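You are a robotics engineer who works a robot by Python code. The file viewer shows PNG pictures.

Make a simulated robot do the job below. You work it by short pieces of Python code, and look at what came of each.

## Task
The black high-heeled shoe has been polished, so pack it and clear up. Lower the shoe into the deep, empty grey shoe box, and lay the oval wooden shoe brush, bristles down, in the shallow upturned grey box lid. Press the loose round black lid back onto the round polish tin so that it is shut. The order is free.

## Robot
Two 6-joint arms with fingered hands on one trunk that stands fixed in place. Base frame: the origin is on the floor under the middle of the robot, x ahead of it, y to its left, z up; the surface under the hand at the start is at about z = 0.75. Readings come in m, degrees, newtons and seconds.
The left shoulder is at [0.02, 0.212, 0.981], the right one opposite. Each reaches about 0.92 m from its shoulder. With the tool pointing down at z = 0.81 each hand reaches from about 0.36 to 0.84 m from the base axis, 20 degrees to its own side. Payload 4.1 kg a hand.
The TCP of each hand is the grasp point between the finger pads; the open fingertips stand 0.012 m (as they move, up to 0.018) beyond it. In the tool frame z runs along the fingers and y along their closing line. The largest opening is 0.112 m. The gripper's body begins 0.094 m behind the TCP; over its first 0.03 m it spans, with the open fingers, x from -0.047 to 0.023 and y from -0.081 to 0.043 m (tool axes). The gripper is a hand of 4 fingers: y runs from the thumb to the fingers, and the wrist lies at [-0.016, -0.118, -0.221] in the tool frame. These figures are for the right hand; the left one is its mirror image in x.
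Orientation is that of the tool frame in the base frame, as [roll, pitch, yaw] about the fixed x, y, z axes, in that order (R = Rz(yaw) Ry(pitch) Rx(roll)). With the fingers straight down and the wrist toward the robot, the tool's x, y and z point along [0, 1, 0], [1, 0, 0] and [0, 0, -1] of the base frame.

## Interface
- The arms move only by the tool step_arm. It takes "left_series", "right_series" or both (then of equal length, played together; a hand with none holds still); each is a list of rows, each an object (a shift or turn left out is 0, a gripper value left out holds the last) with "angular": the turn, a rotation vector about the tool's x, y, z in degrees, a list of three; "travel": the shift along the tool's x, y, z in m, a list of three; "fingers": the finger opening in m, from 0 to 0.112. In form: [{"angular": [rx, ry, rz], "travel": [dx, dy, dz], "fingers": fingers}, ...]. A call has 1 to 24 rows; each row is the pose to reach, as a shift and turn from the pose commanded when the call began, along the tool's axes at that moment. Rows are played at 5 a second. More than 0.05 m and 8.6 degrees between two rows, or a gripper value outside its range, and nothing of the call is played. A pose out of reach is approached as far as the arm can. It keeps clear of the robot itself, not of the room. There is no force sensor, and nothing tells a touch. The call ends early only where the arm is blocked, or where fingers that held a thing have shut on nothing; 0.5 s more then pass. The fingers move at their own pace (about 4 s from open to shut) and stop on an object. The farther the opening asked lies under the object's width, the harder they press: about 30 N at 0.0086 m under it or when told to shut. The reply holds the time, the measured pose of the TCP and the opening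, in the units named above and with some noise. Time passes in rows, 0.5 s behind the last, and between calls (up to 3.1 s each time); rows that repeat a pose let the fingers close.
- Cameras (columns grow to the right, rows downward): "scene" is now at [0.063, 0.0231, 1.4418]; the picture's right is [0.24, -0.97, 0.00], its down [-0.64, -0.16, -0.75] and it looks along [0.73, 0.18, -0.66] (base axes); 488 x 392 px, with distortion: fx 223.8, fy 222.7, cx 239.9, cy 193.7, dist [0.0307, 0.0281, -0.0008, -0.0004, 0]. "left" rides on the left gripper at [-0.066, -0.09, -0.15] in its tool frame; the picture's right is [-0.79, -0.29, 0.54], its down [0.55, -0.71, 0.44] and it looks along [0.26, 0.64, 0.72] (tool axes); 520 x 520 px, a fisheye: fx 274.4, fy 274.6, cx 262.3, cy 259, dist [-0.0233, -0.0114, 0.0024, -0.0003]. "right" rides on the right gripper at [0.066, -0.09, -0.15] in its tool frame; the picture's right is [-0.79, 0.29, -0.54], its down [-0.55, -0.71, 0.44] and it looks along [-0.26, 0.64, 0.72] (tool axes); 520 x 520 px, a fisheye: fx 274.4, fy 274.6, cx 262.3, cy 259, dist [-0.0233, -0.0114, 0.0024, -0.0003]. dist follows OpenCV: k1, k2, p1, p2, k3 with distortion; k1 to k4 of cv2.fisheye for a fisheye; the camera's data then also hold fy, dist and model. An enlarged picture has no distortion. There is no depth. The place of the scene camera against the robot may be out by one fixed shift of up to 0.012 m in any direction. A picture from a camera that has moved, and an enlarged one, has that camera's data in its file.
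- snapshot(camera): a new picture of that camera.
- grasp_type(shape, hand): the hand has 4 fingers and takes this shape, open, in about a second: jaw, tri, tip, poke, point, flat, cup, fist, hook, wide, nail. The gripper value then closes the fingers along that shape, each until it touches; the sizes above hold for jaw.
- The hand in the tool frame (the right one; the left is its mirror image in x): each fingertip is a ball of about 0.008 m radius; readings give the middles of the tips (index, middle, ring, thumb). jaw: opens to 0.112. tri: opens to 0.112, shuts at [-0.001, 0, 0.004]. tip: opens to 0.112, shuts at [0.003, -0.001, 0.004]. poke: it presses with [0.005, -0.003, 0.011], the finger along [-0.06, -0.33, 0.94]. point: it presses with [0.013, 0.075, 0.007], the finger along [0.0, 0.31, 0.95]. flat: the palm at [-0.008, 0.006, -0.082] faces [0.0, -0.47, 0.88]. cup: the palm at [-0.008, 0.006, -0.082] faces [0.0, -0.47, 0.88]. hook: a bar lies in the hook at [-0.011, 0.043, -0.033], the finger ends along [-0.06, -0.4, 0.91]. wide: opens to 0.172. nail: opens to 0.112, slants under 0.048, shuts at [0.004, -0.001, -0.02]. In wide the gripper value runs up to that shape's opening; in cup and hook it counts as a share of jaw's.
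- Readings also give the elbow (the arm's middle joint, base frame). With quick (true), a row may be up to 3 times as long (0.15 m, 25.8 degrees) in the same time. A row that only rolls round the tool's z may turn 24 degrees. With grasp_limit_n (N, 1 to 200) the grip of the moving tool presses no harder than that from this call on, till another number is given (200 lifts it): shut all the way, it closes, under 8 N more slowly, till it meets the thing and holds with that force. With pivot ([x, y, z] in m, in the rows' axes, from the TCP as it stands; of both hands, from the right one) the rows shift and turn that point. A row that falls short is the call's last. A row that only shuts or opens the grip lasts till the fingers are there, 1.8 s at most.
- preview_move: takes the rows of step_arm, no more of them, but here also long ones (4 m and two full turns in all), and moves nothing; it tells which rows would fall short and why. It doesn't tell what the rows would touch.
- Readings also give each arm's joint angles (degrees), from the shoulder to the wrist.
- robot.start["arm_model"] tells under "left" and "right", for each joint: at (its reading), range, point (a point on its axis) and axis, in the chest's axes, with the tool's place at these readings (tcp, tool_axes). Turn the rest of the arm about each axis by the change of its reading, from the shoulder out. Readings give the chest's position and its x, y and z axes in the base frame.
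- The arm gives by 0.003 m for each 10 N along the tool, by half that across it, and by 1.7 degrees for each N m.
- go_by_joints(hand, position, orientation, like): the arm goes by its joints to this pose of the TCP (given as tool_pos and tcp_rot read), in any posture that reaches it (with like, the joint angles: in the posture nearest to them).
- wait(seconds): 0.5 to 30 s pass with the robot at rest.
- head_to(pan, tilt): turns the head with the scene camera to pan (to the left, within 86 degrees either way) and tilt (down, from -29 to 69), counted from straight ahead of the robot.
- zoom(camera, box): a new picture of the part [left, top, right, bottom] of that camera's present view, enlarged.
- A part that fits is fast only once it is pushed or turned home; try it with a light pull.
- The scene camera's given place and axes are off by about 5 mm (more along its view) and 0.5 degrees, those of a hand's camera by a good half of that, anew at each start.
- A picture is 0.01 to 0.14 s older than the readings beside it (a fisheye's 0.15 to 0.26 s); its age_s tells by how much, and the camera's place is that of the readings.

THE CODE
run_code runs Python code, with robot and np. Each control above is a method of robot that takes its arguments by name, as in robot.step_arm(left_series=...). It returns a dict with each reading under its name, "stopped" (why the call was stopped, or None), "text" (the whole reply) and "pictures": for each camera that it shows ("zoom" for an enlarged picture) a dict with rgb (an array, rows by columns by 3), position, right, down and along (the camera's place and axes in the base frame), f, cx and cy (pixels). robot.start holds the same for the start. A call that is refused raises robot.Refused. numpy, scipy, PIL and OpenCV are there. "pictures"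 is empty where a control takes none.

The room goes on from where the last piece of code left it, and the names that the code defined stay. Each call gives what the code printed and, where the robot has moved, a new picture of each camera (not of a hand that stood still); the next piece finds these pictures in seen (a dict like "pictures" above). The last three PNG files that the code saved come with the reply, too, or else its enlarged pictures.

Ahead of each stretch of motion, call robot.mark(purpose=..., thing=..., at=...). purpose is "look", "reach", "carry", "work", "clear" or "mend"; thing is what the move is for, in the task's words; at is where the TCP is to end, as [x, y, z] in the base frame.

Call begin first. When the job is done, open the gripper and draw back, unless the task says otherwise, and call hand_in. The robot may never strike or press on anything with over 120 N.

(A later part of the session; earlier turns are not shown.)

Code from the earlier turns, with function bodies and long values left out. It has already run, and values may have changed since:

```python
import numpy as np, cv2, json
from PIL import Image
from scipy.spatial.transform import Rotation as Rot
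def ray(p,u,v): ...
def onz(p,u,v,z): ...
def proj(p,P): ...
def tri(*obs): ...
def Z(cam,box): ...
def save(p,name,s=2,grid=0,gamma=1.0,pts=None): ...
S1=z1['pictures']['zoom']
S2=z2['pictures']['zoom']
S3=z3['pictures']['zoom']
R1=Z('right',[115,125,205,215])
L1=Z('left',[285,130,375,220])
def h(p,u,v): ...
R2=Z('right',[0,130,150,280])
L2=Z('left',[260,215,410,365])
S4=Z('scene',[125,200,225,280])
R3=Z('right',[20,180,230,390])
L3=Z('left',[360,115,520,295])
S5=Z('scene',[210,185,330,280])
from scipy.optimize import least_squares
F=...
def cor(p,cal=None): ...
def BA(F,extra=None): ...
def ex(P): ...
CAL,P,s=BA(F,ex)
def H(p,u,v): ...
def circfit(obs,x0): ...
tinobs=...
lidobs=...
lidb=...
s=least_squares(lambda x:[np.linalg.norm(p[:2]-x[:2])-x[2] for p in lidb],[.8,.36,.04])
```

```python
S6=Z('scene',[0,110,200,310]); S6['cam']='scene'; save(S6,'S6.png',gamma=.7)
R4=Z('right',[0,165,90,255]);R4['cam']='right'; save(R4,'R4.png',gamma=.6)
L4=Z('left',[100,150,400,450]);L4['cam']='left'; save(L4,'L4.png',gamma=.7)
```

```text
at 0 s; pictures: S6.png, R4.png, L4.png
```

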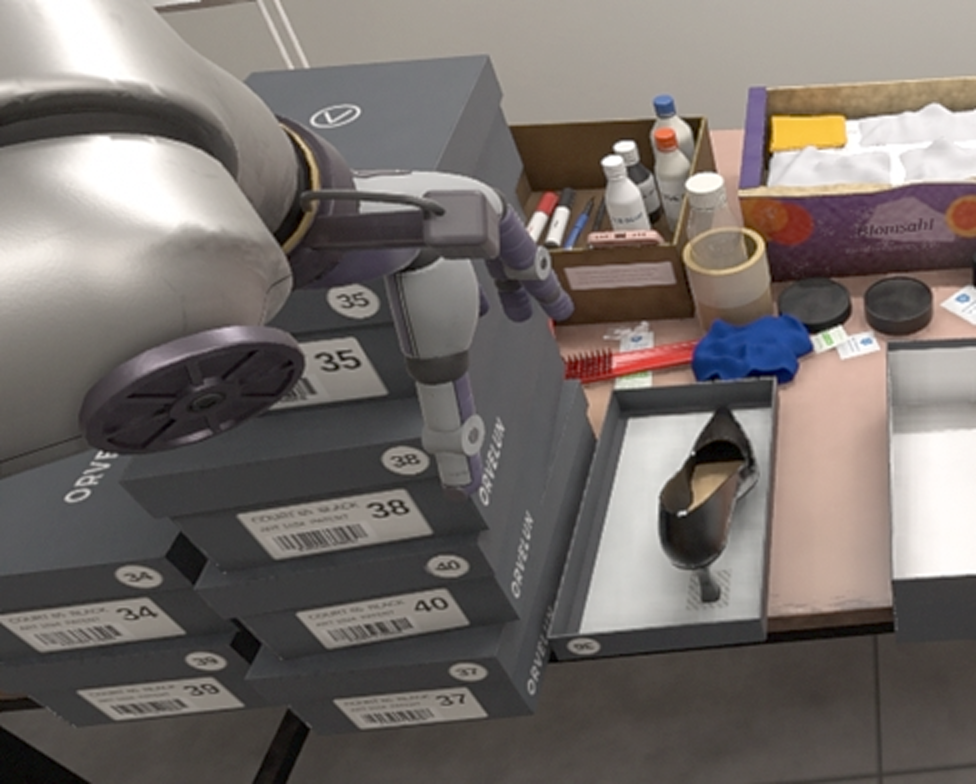

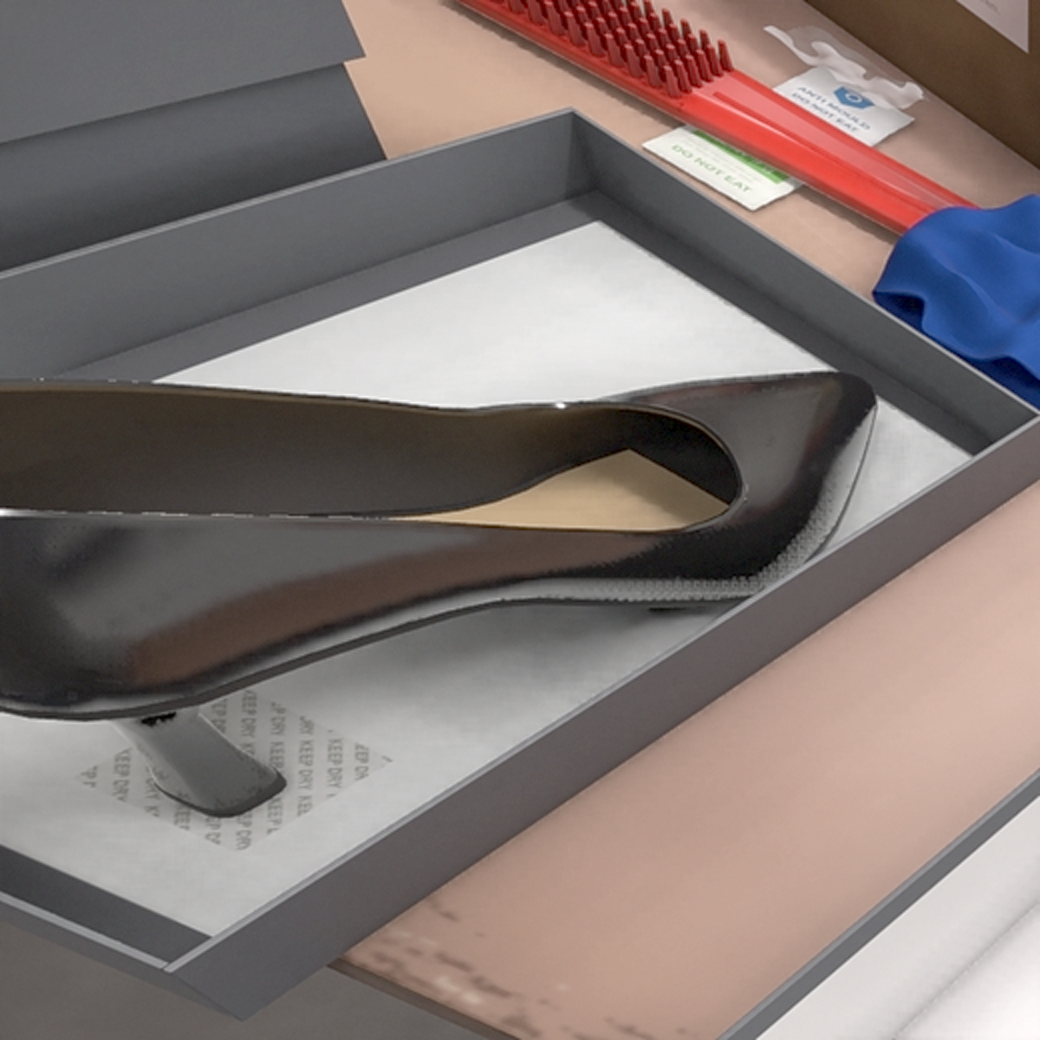

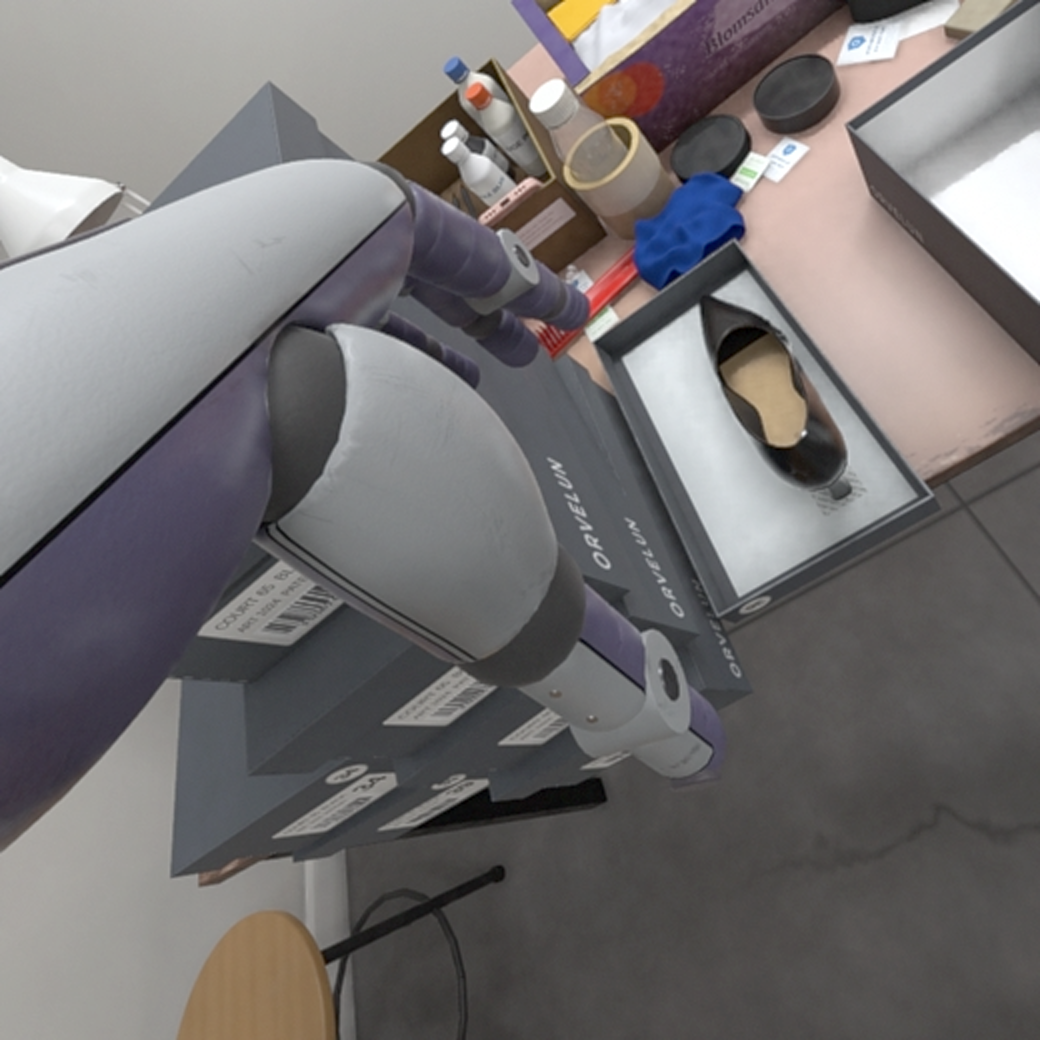

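```python
AM=robot.start['arm_model']; CH=np.array([0,0,0.9815])
def fk(side,q,full=False):
    m=AM[side]; T=np.eye(4); pts=[]
    for i in range(7):
        a=np.array(m['axis'][i]);p=np.array(m['point'][i])
        pts.append(T[:3,:3]@p+T[:3,3]+CH)
        if np.linalg.norm(a)<.5: continue
        R=Rot.from_rotvec(a/np.linalg.norm(a)*np.radians(q[i]-m['at'][i])).as_matrix()
        Ti=np.eye(4);Ti[:3,:3]=R;Ti[:3,3]=p-R@p;T=T@Ti
    pos=T[:3,:3]@np.array(m['tcp'])+T[:3,3]+CH
    R=T[:3,:3]@np.array(m['tool_axes']).T
    return (pos,R,np.array(pts)) if full else (pos,R)
def ik(side,pos,R,q0=None):
    m=AM[side];q0=np.array(m['at'] if q0 is None else q0,float);idx=[0,1,3,4,5,6]
    rg=np.array(m['range'])[idx]
    def res(x):
        q=np.zeros(7);q[idx]=x;p,Rr=fk(side,q)
        return np.r_[(p-pos),.2*Rot.from_matrix(Rr@R.T).as_rotvec()]
    s=least_squares(res,np.clip(q0[idx],rg[:,0]+.01,rg[:,1]-.01),bounds=(rg[:,0],rg[:,1]),x_scale=50,gtol=1e-12)
    q=np.zeros(7);q[idx]=s.x
    return q,np.linalg.norm(s.fun)
for e in [2,10,20,25,30,40,50,60]:
    q=list(AM['left']['at']);q[3]=e
    pts=fk('left',q,True)[2];print(e,np.linalg.norm(pts[5]-pts[1]))
def orient(az,roll=0,pitch=0):
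    # az: azimuth of closing line (tool y); roll about tool y; pitch raises the fingers' side
    a=np.radians(az); y=np.array([np.cos(a),np.sin(a),0]);z=np.array([0,0,-1.]);x=np.cross(y,z)
    return np.stack([x,y,z],1)@Rot.from_euler('x',-pitch,degrees=True).as_matrix()@Rot.from_euler('y',roll,degrees=True).as_matrix()
for az,ro,pi in [(12,0,0),(12,0,5),(12,0,8),(-10,15,3),(-15,20,3),(-25,30,0),(-25,35,0),(-25,25,3),(-40,40,0),(-70,50,0)]:
    R=orient(az,ro,pi)
    print(az,ro,pi,R[:,2],[ (q.round(0),round(e,4)) for q,e in (ik('left',np.array(p),R) for p in ([.8134,.3787,.758],[.8325,.2787,.768]))])
H1=Z('scene',[270,135,330,215]);H1['cam']='scene';save(H1,'H1.png',gamma=.7)
H2=Z('scene',[60,145,150,245]);H2['cam']='scene';save(H2,'H2.png',gamma=.7)
H3=Z('left',[430,0,520,100]);H3['cam']='left';save(H3,'H3.png',gamma=.7)
```

```text
2 0.6582567437477637
10 0.6646661792992052
20 0.6682083500448315
25 0.6681080368578282
30 0.6667595570220086
40 0.6603314468873412
50 0.6489757609385999
60 0.6327841825016856
12 0 0 [ 0.  0. -1.] [(array([  8.,  80.,   0.,  21., -31.,  37.,  15.]), np.float64(0.0187)), (array([  0.,  82.,   0.,  22., -39.,  38.,  28.]), np.float64(0.0199))]
12 0 5 [ 0.0853  0.0181 -0.9962] [(array([  8.,  81.,   0.,  21., -31.,  34.,  15.]), np.float64(0.0061)), (array([  0.,  83.,   0.,  23., -41.,  35.,  30.]), np.float64(0.0071))]
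12 0 8 [ 0.1361  0.0289 -0.9903] [(array([  9.,  77.,   0.,  32., -38.,  26.,  22.]), np.float64(0.0)), (array([  1.,  80.,   0.,  30., -48.,  30.,  36.]), np.float64(0.0))]
-10 15 3 [ 0.0947  0.2461 -0.9646] [(array([  7.,  81.,   0.,  20., -27.,  34., -14.]), np.float64(0.0076)), (array([ -0.,  83.,   0.,  22., -38.,  34.,   2.]), np.float64(0.0091))]
-15 20 3 [ 0.136   0.3176 -0.9384] [(array([  7.,  81.,   0.,  20., -27.,  33., -20.]), np.float64(0.0027)), (array([ -1.,  83.,   0.,  23., -40.,  32.,  -3.]), np.float64(0.0047))]
-25 30 0 [ 0.2113  0.4532 -0.866 ] [(array([  7.,  74.,   0.,  41., -45.,  20., -15.]), np.float64(0.0)), (array([ -1.,  80.,   0.,  34., -51.,  26.,  -5.]), np.float64(0.0))]
-25 35 0 [ 0.2424  0.5198 -0.8192] [(array([ 11.,  70.,   0.,  55., -91.,  13.,  27.]), np.float64(0.0)), (array([  1.,  76.,   0.,  48., -82.,  21.,  23.]), np.float64(0.0))]
-25 25 3 [ 0.2216  0.363  -0.9051] [(array([  8.,  77.,   0.,  28., -22.,  27., -34.]), np.float64(0.0)), (array([  0.,  80.,   0.,  29., -36.,  27., -16.]), np.float64(0.0))]
-40 40 0 [ 0.4132  0.4924 -0.766 ] [(array([ 10.,  70.,   0.,  53., -43.,   6., -33.]), np.float64(0.0055)), (array([   7.,   71.,    0.,   58., -118.,    7.,   44.]), np.float64(0.0))]
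-70 50 0 [ 0.7198  0.262  -0.6428] [(array([  22.,   70.,    0.,   56., -104.,  -27.,   -3.]), np.float64(0.0)), (array([ 12.,  69.,   0.,  62., -85., -18., -16.]), np.float64(0.0))]
at 0 s; pictures: H1.png, H2.png, H3.png
```

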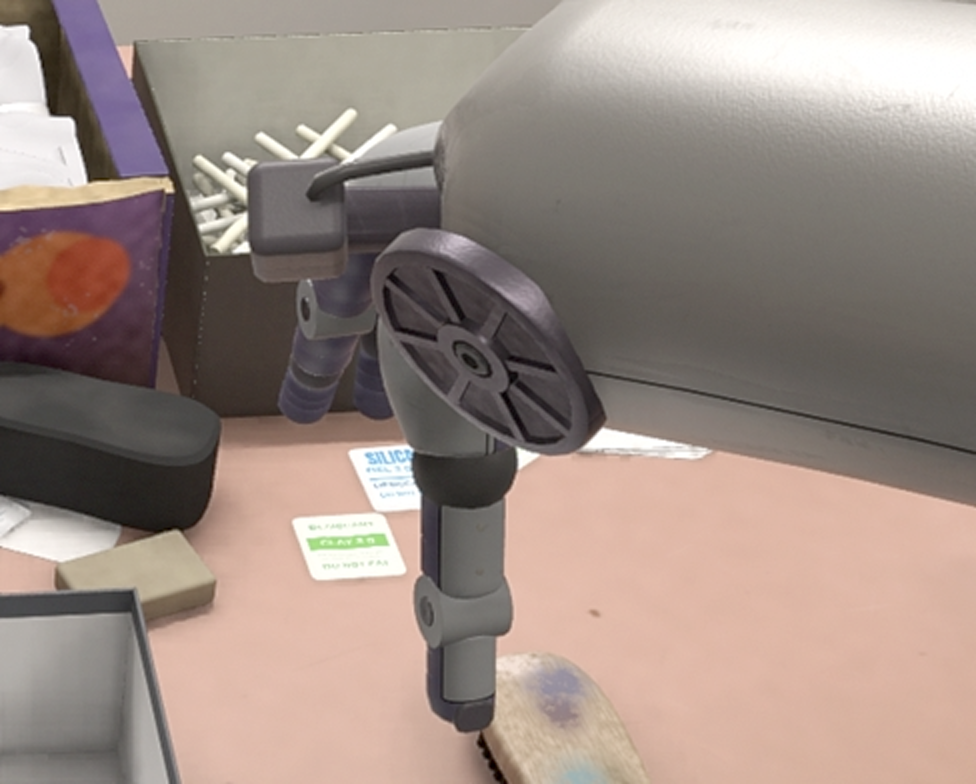

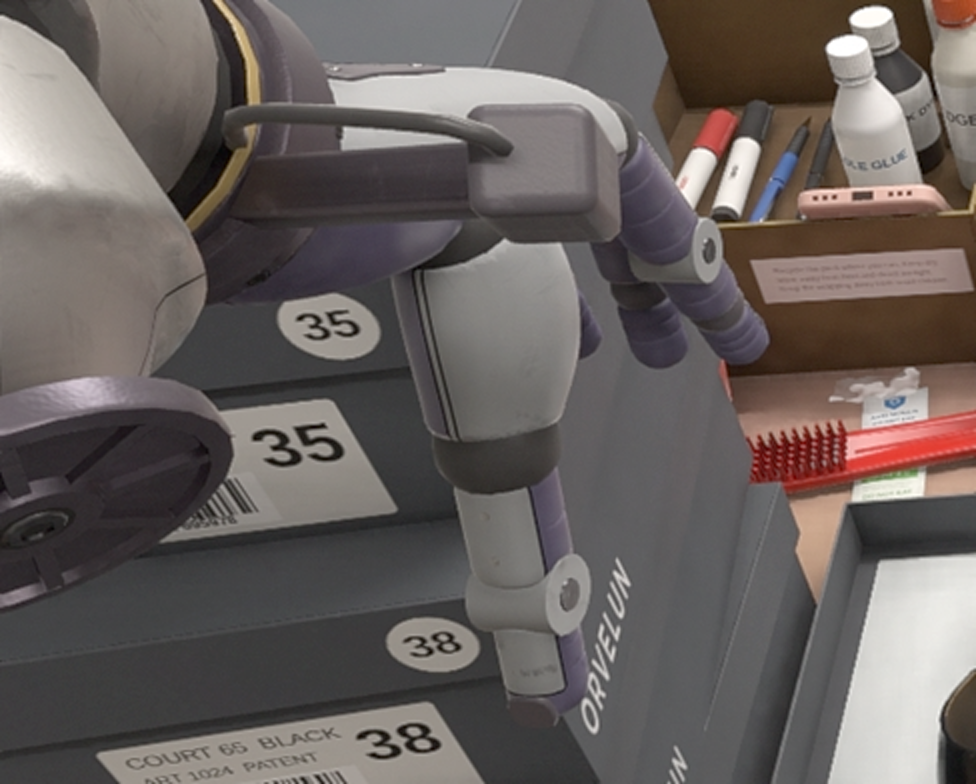

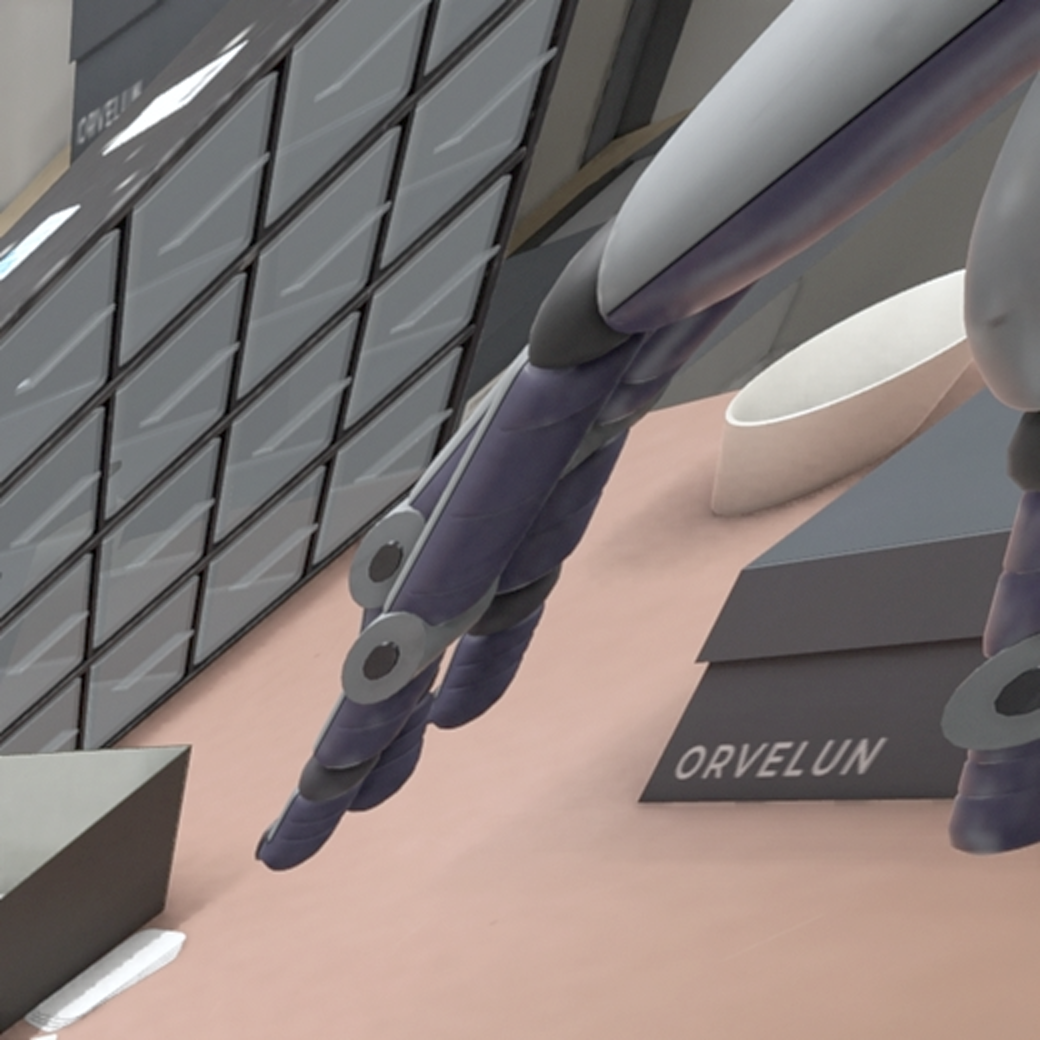

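```python
def RT(r,side): return np.array(r[side+'_tool_pos']),Rot.from_euler('xyz',r[side+'_tcp_rot'],degrees=True).as_matrix()
pl,Rl=RT(robot.start,'left');pr,Rr=RT(robot.start,'right')
def tl(t): return ((t[0]-pl)@Rl).round(4),t[1]
def tr(t): return ((t[0]-pr)@Rr).round(4),t[1]
print('L idx PIP hub',tl(tri(H(H2,709,251),H(L4,521,254))))
print('L th IP hub',tl(tri(H(H2,568,594),H(L4,669,680))))
print('L th MCP',tl(tri(H(H2,497,448),H(L4,515,615))))
print('L idx tip',tl(tri(H(H2,738,335),H(L4,568,308))))
print('L mid tip',tl(tri(H(H2,658,340),H(L4,516,345))))
print('L th tip',tl(tri(H(H2,546,685),H(L4,685,742))))
print('R idx PIP hub',tr(tri(H(H1,304,308),H(H3,380,660))))
print('R th IP hub',tr(tri(H(H1,427,611),H(H3,1022,692))))
print('R idx tip',tr(tri(H(H1,302,400),H(H3,293,838))))
print('R th tip',tr(tri(H(H1,460,698),H(H3,1003,815))))
def ontoolx(p,u,v,x,pp,RR):
    o,d=ray(*H(p,u,v));o=(o-pp)@RR;d=d@RR;return o+d*(x-o[0])/d[0]
print('R idx MCP',ontoolx(H3,595,300,.012,pr,Rr),'DIP',ontoolx(H3,335,772,.012,pr,Rr),'mid PIP',ontoolx(H3,385,560,-.001,pr,Rr))
def uv(P): 
    a=np.radians(20);P=np.array(P,float);return np.array([P[...,0]*np.cos(a)+P[...,1]*np.sin(a),-P[...,0]*np.sin(a)+P[...,1]*np.cos(a),P[...,2]]).T
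def xy(u,v,z):
    a=np.radians(20);return np.stack(np.broadcast_arrays(u*np.cos(a)-v*np.sin(a),u*np.sin(a)+v*np.cos(a),z),-1).astype(float)
def ortho(p,u0,u1,v0,v1,z,res=.0005,gamma=.6):
    U,V=np.meshgrid(np.arange(u1,u0,-res),np.arange(v1,v0,-res),indexing='ij')
    px=proj(cor(p),xy(U,V,z).reshape(-1,3)).reshape(*U.shape,2).astype(np.float32)
    im=cv2.remap(p['rgb'],px[...,0],px[...,1],cv2.INTER_CUBIC)
    im=((im/255.)**gamma*255).astype(np.uint8)
    for u in np.arange(np.ceil(u0/.02)*.02,u1,.02):
        y=int(round((u1-u)/res));cv2.putText(im,'%.2f'%u,(0,y),0,.35,(255,255,0))
        for v in np.arange(np.ceil(v0/.02)*.02,v1,.02):
            x=int(round((v1-v)/res));cv2.circle(im,(x,y),1,(0,255,0),-1);cv2.putText(im,'%.2f'%v,(x-12,10),0,.33,(255,255,0))
    return im
S7=Z('scene',[160,150,240,215]);S7['cam']='scene'
R5=Z('right',[72,80,172,180]);R5['cam']='right'
L5=Z('left',[240,145,340,245]);L5['cam']='left'
Image.fromarray(np.hstack([ortho(p,.74,1.0,-.04,.24,.755) for p in(S7,R5,L5)])).save('o.png')
save(R5,'R5.png',gamma=.6);save(L5,'L5.png',gamma=.6)
```

```text
L idx PIP hub (array([-0.0202,  0.045 , -0.0396]), [0.0001, 0.0001])
L th IP hub (array([-0.0102, -0.0591, -0.0203]), [0.0003, 0.0003])
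L th MCP (array([-0.0043, -0.0484, -0.057 ]), [0.0002, 0.0002])
L idx tip (array([-0.0125,  0.0583,  0.0007]), [0.0002, 0.0002])
L mid tip (array([0.0102, 0.0591, 0.0016]), [0.0001, 0.0001])
L th tip (array([ 0.0011, -0.0659,  0.0032]), [0.0002, 0.0002])
R idx PIP hub (array([ 0.0217,  0.0465, -0.0392]), [0.0001, 0.0001])
R th IP hub (array([ 0.0107, -0.0568, -0.0186]), [0.0, 0.0])
R idx tip (array([0.013 , 0.0635, 0.0055]), [0.0002, 0.0002])
R th tip (array([-0.0013, -0.0611,  0.0084]), [0.0002, 0.0002])
R idx MCP [ 0.012   0.0337 -0.0845] DIP [ 0.012   0.0576 -0.01  ] mid PIP [-0.001   0.0705 -0.0456]
at 0 s; pictures: o.png, R5.png, L5.png
```

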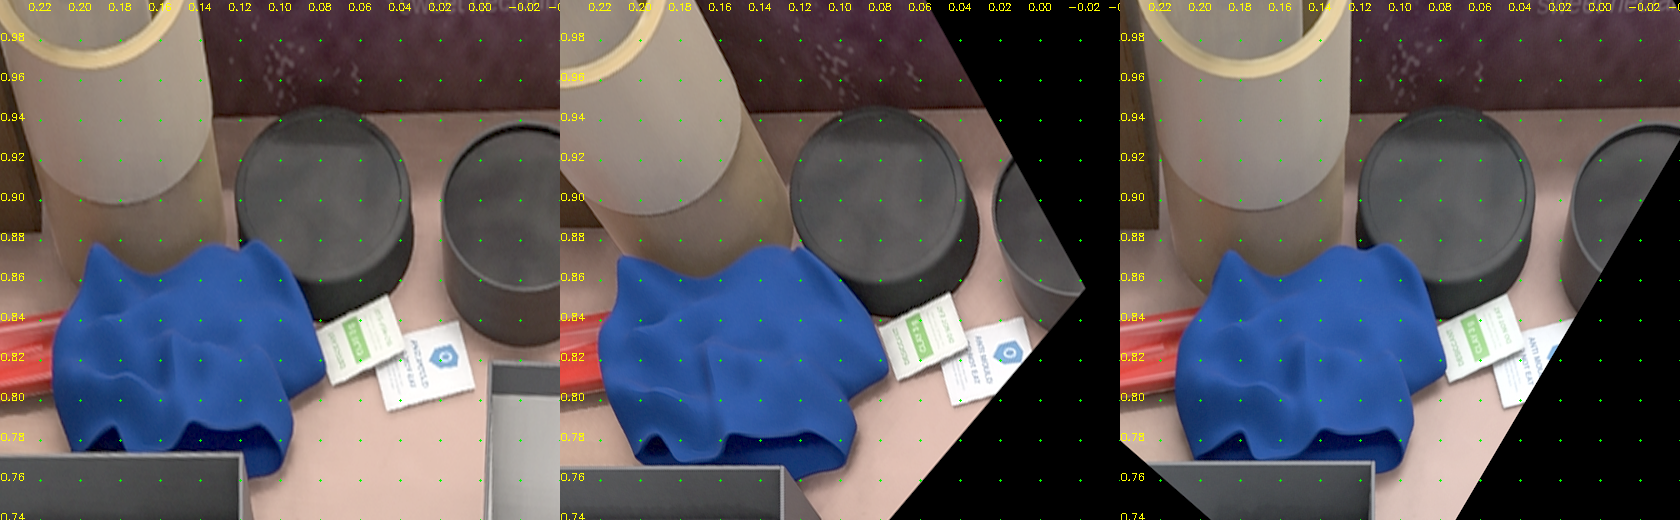

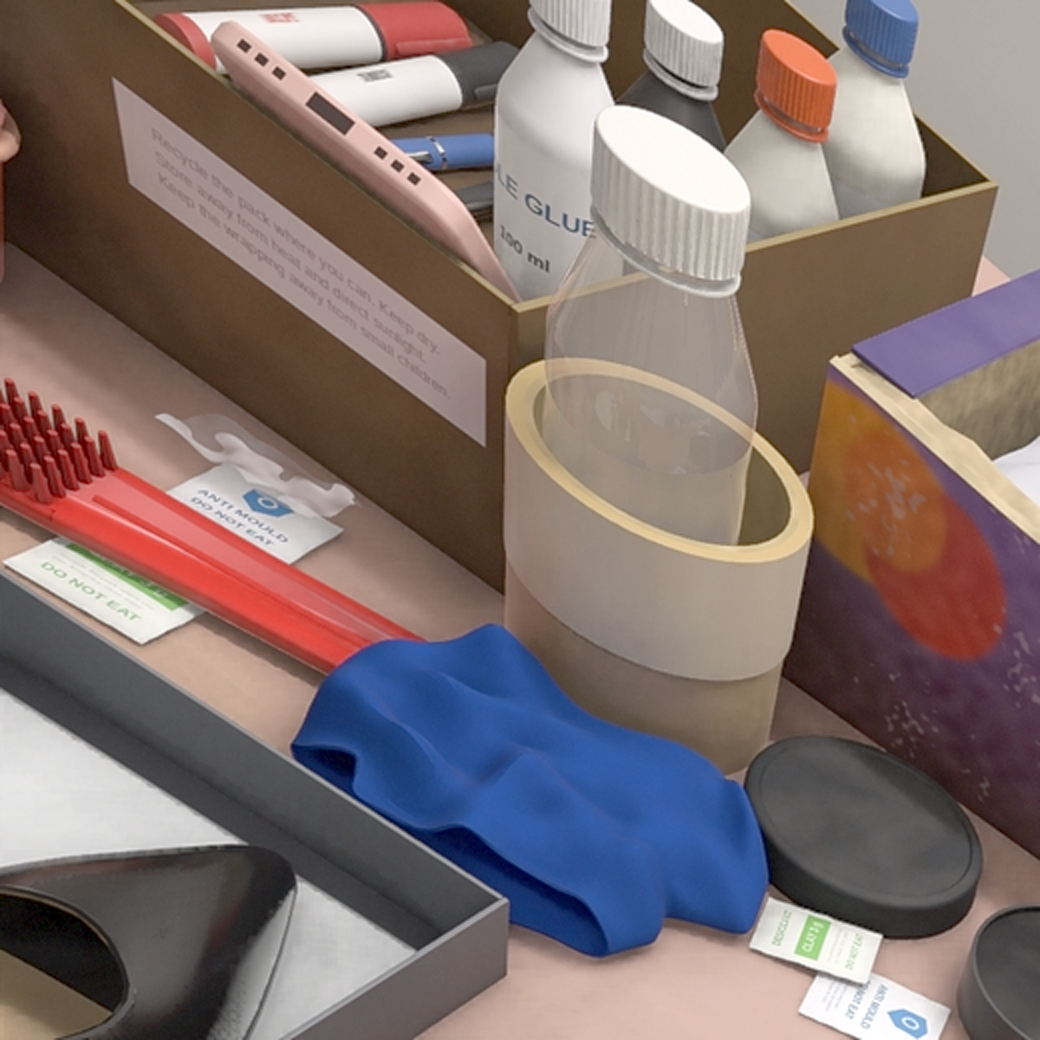

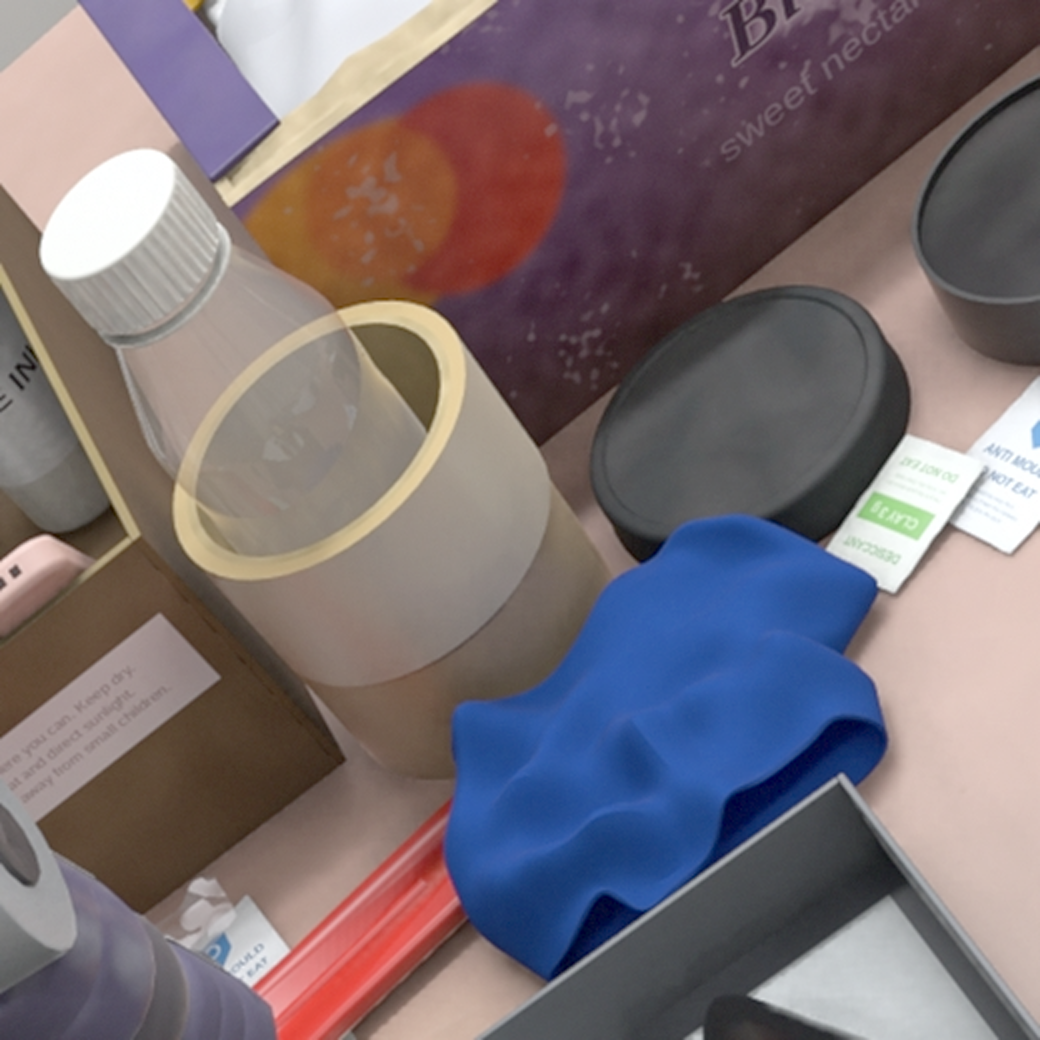

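```python
save(S7,'S7.png',gamma=.6)
S8=Z('scene',[175,120,285,200]);S8['cam']='scene';save(S8,'S8.png',gamma=.7)
R6=Z('right',[130,60,310,240]);R6['cam']='right';save(R6,'R6.png',gamma=.7)
```

```text
at 0 s; pictures: S7.png, S8.png, R6.png
```

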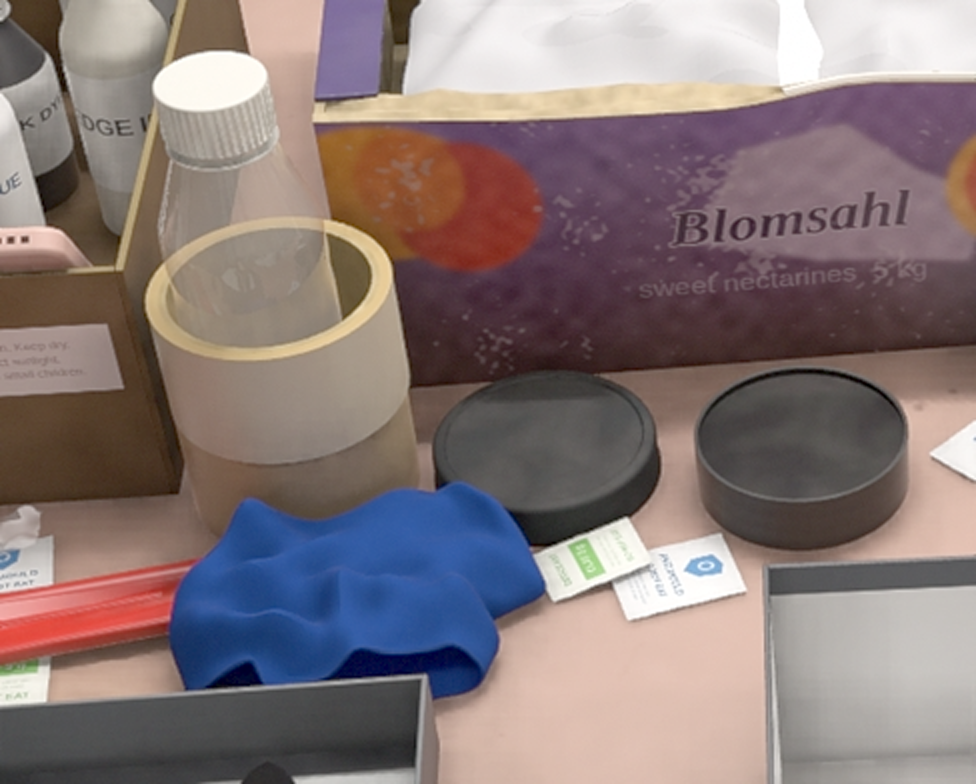

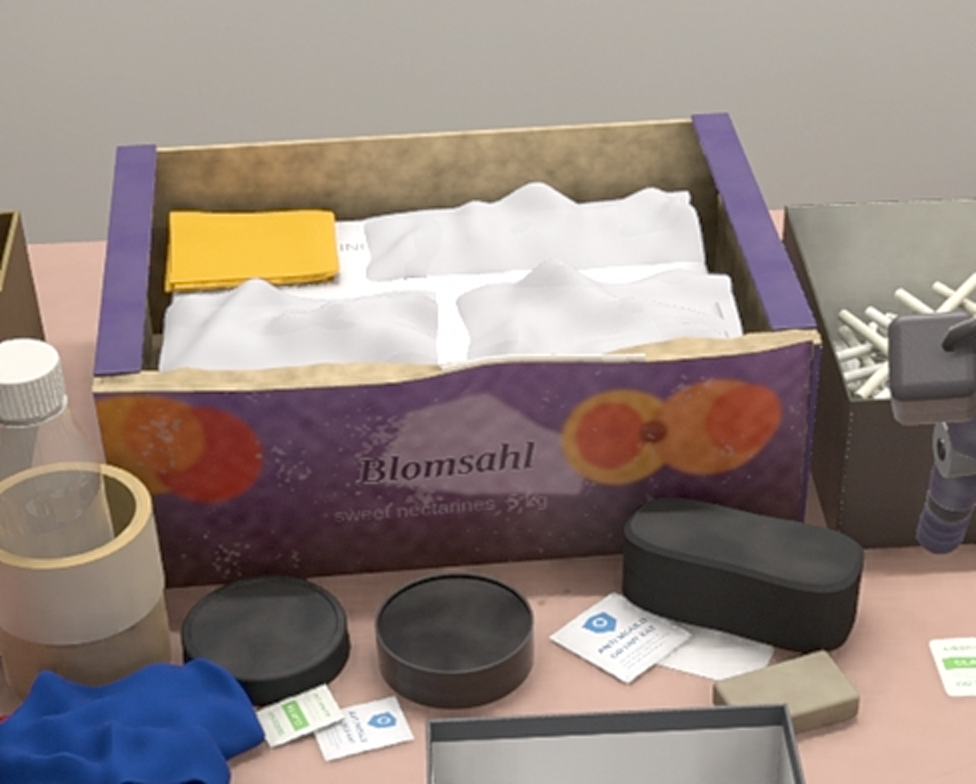

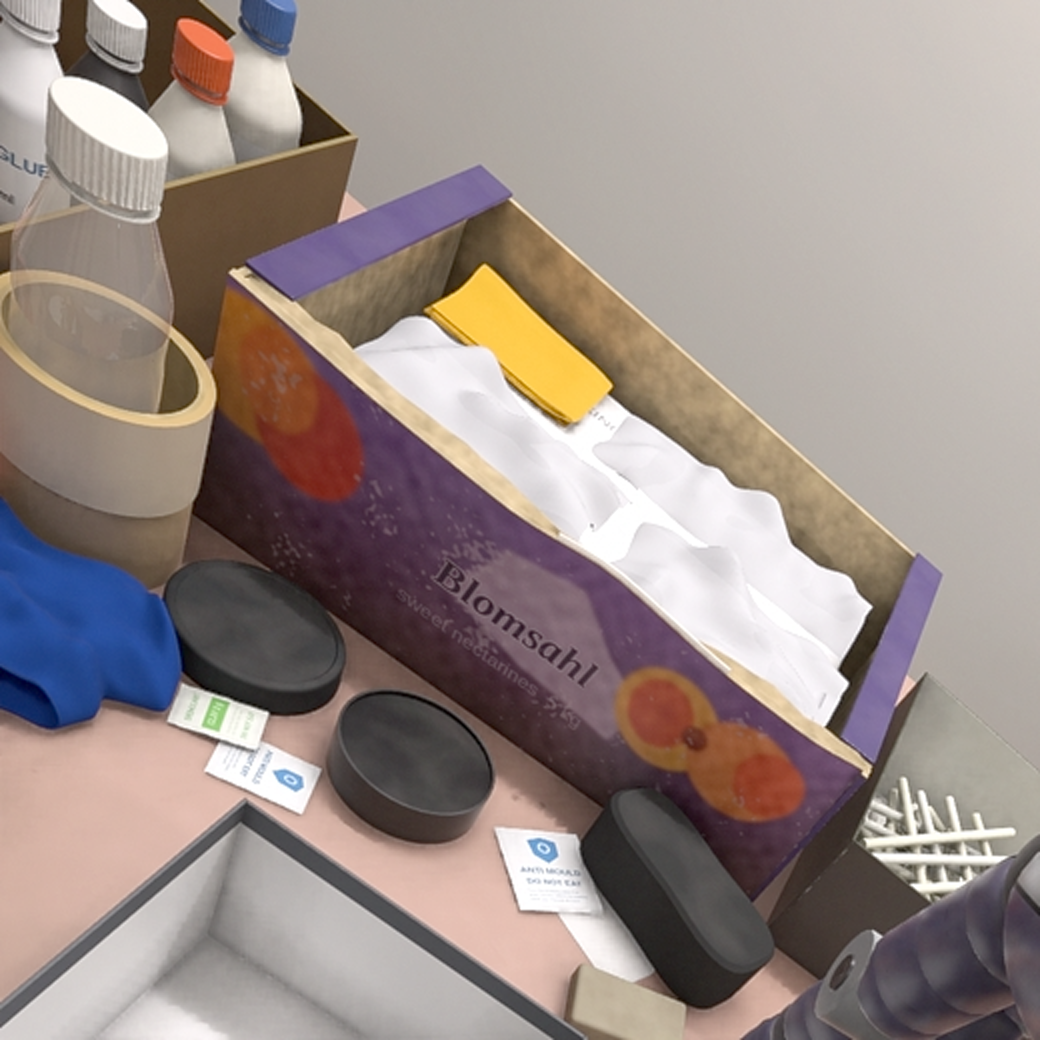

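```python
def T3(*o):
    X,e=tri(*[H(*a) for a in o]);return uv(X).round(4),e
print('green corners',T3((R1,468,552),(L1,473,670),(S2,386,427)),T3((R1,443,630),(L1,551,698),(S2,413,473)),T3((R1,252,571),(L1,461,828),(S2,311,513)))
print('green FL',uv(onz(*H(R1,283,491),.749)))
print('crate top',T3((R5,833,358),(L5,229,206),(S7,314,122)))
print('cap',T3((R5,672,158),(L5,110,213),(S7,210,80)))
print('cloth peakL',T3((R5,497,625),(L5,460,703),(S7,247,498)))
print('cloth corner',T3((R5,748,932),(L5,877,588),(S7,545,590)))
print('black thing',T3((R6,640,789),(S8,660,500)),uv(onz(*H(S8,624,590),.746)))
CMD={'left':RT(robot.start,'left'),'right':RT(robot.start,'right')}
def row(side,pos,R,f=None,base=None):
    p0,R0=base or CMD[side]
    r={'travel':((np.array(pos)-p0)@R0).tolist(),'angular':Rot.from_matrix(R0.T@R).as_rotvec(degrees=True).tolist()}
    if f is not None:r['fingers']=float(f)
    return r
for pi in (0,4,6,8,10,12):
    R=orient(12,0,pi)
    r=robot.preview_move(left_series=[row('left',[.7,.35,.9],R),row('left',[.78,.372,.77],R),row('left',[.8134,.3787,.765],R)])
    print(pi,r['text'],ik('left',np.array([.8134,.3787,.765]),R))
print(r.keys())
```

```text
green corners (array([0.8569, 0.0466, 0.7516]), [0.0002, 0.0002, 0.0003]) (array([0.8313, 0.0371, 0.7508]), [0.0004, 0.0002, 0.0006]) (array([0.8162, 0.0748, 0.7476]), [0.0002, 0.0002, 0.0003])
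green FL [0.8414 0.0838 0.749 ]
crate top (array([0.9539, 0.1539, 0.8767]), [0.0012, 0.0001, 0.0011])
cap (array([0.8903, 0.1748, 0.9345]), [0.0002, 0.0002, 0.0004])
cloth peakL (array([0.8313, 0.1806, 0.795 ]), [0.0003, 0.0006, 0.0006])
cloth corner (array([0.8191, 0.0775, 0.7505]), [0.0005, 0.0005, 0.0002])
black thing (array([ 0.8603, -0.1266,  0.8539]), [0.0001, 0.0001]) [ 0.9256 -0.1182  0.746 ]
0 left hand would fall short: row 3 (row 3: the arm is stretched; short by 0.028 m and 0.0 degrees; no clear posture reaches the last pose from here; it does with the tool turned by [6.0, -29.0, 0.0] degrees about the base axes)
left fingertips at the last pose, as now bent (base frame): [[0.877, 0.38, 0.759], [0.873, 0.403, 0.759], [0.869, 0.425, 0.763], [0.751, 0.365, 0.761]] (array([  7.669 ,  79.6642,   0.    ,  20.5909, -30.3324,  37.6334,
        14.4567]), np.float64(0.01868649170891853))
4 left hand would fall short: row 3 (row 3: the arm is stretched; short by 0.012 m and 0.0 degrees; no clear posture reaches the last pose from here; it does with the tool turned by [25.0, -16.0, 1.0] degrees about the base axes)
left fingertips at the last pose, as now bent (base frame): [[0.877, 0.38, 0.763], [0.874, 0.403, 0.763], [0.869, 0.425, 0.767], [0.751, 0.366, 0.756]] (array([  7.936 ,  79.9139,   0.    ,  20.8114, -30.6763,  35.2176,
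        14.6166]), np.float64(0.00855480235080796))
6 left hand would fall short: row 3 (row 3: the arm is stretched; short by 0.006 m and 0.0 degrees; no clear posture reaches the last pose from here; it does with the tool turned by [3.0, -15.0, 0.0] degrees about the base axes)
left fingertips at the last pose, as now bent (base frame): [[0.877, 0.38, 0.765], [0.874, 0.403, 0.765], [0.868, 0.425, 0.769], [0.751, 0.366, 0.754]] (array([  8.0848,  80.0455,   0.    ,  20.9291, -30.8265,  33.9554,
        14.6729]), np.float64(0.0035390097431758387))
8 every row is in reach
left fingertips at the last pose, as now bent (base frame): [[0.877, 0.38, 0.768], [0.873, 0.403, 0.768], [0.868, 0.425, 0.772], [0.751, 0.366, 0.752]] (array([  8.5776,  76.0353,   0.    ,  31.8156, -37.4022,  26.727 ,
        21.9491]), np.float64(4.959893120479373e-13))
10 every row is in reach
left fingertips at the last pose, as now bent (base frame): [[0.877, 0.38, 0.77], [0.873, 0.403, 0.77], [0.868, 0.425, 0.774], [0.752, 0.366, 0.75]] (array([  9.9174,  71.4964,   0.    ,  45.5876, -54.9889,  17.6174,
        39.9145]), np.float64(3.76374505423285e-16))
12 every row is in reach
left fingertips at the last pose, as now bent (base frame): [[0.877, 0.38, 0.772], [0.873, 0.403, 0.772], [0.867, 0.425, 0.776], [0.752, 0.366, 0.748]] (array([ 12.4204,  68.8969,   0.    ,  54.3795, -81.4553,  11.9592,
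        65.5288]), np.float64(1.7701492140695035e-16))
dict_keys(['stopped', 'text', 'every row is in reach', 'left fingertips at the last pose, as now bent (base frame)', 'pictures'])
at 0 s; pictures: scene
```

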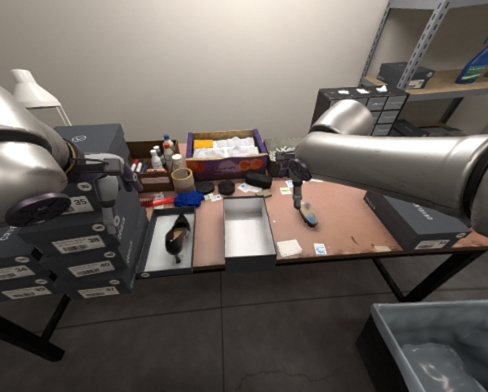

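```python
robot.mark(purpose='reach',thing='round black lid',at=[0.813,0.379,0.763])
r=robot.grasp_type(shape='tip',hand='left');print(r['text'])
H4=Z('scene',[60,145,150,245]);H4['cam']='scene';save(H4,'H4.png',gamma=.7)
H5=Z('left',[100,150,400,450]);H5['cam']='left'; save(H5,'H5.png',gamma=.7)
```

```text
time_s: 0.9
left_tool_pos: [0.3274, 0.3275, 1.1104]
left_tcp_rot: [179.9, 0.0, 108.7]
left_gripper_width: 0.1081
left_shape: tip
left_fingertips: [[-0.0123, 0.0629, 0.0033], [0.0112, -0.0145, -0.0326], [0.027, -0.0181, -0.0368], [0.0, -0.0645, 0.0019]]
left_joint angles: [-21.8, -21.8, 0.0, 128.0, -48.7, 57.5, 55.3]
left_elbow: [-0.0779, 0.3742, 1.3044]
right_tool_pos: [0.546, 0.0, 1.0483]
right_tcp_rot: [179.9, 0.0, 108.8]
right_gripper_width: 0.1115
right_shape: jaw
right_fingertips: [[0.0128, 0.0627, 0.0043], [-0.0109, 0.0642, 0.0036], [-0.0336, 0.0636, 0.0006], [-0.0002, -0.0638, 0.0014]]
right_joint angles: [-36.0, 28.3, 0.0, 95.8, -42.4, 37.3, 41.2]
right_elbow: [0.1893, -0.2027, 1.3144]
chest position: [-0.0008, -0.0001, 0.9819]
chest axes: [[1.0, 0.0, 0.0], [0.0, 1.0, 0.0], [0.0, 0.0, 1.0]]
head pan, tilt: [14.0, 41.3]
at 1 s; pictures: scene, left, H4.png, H5.png
```

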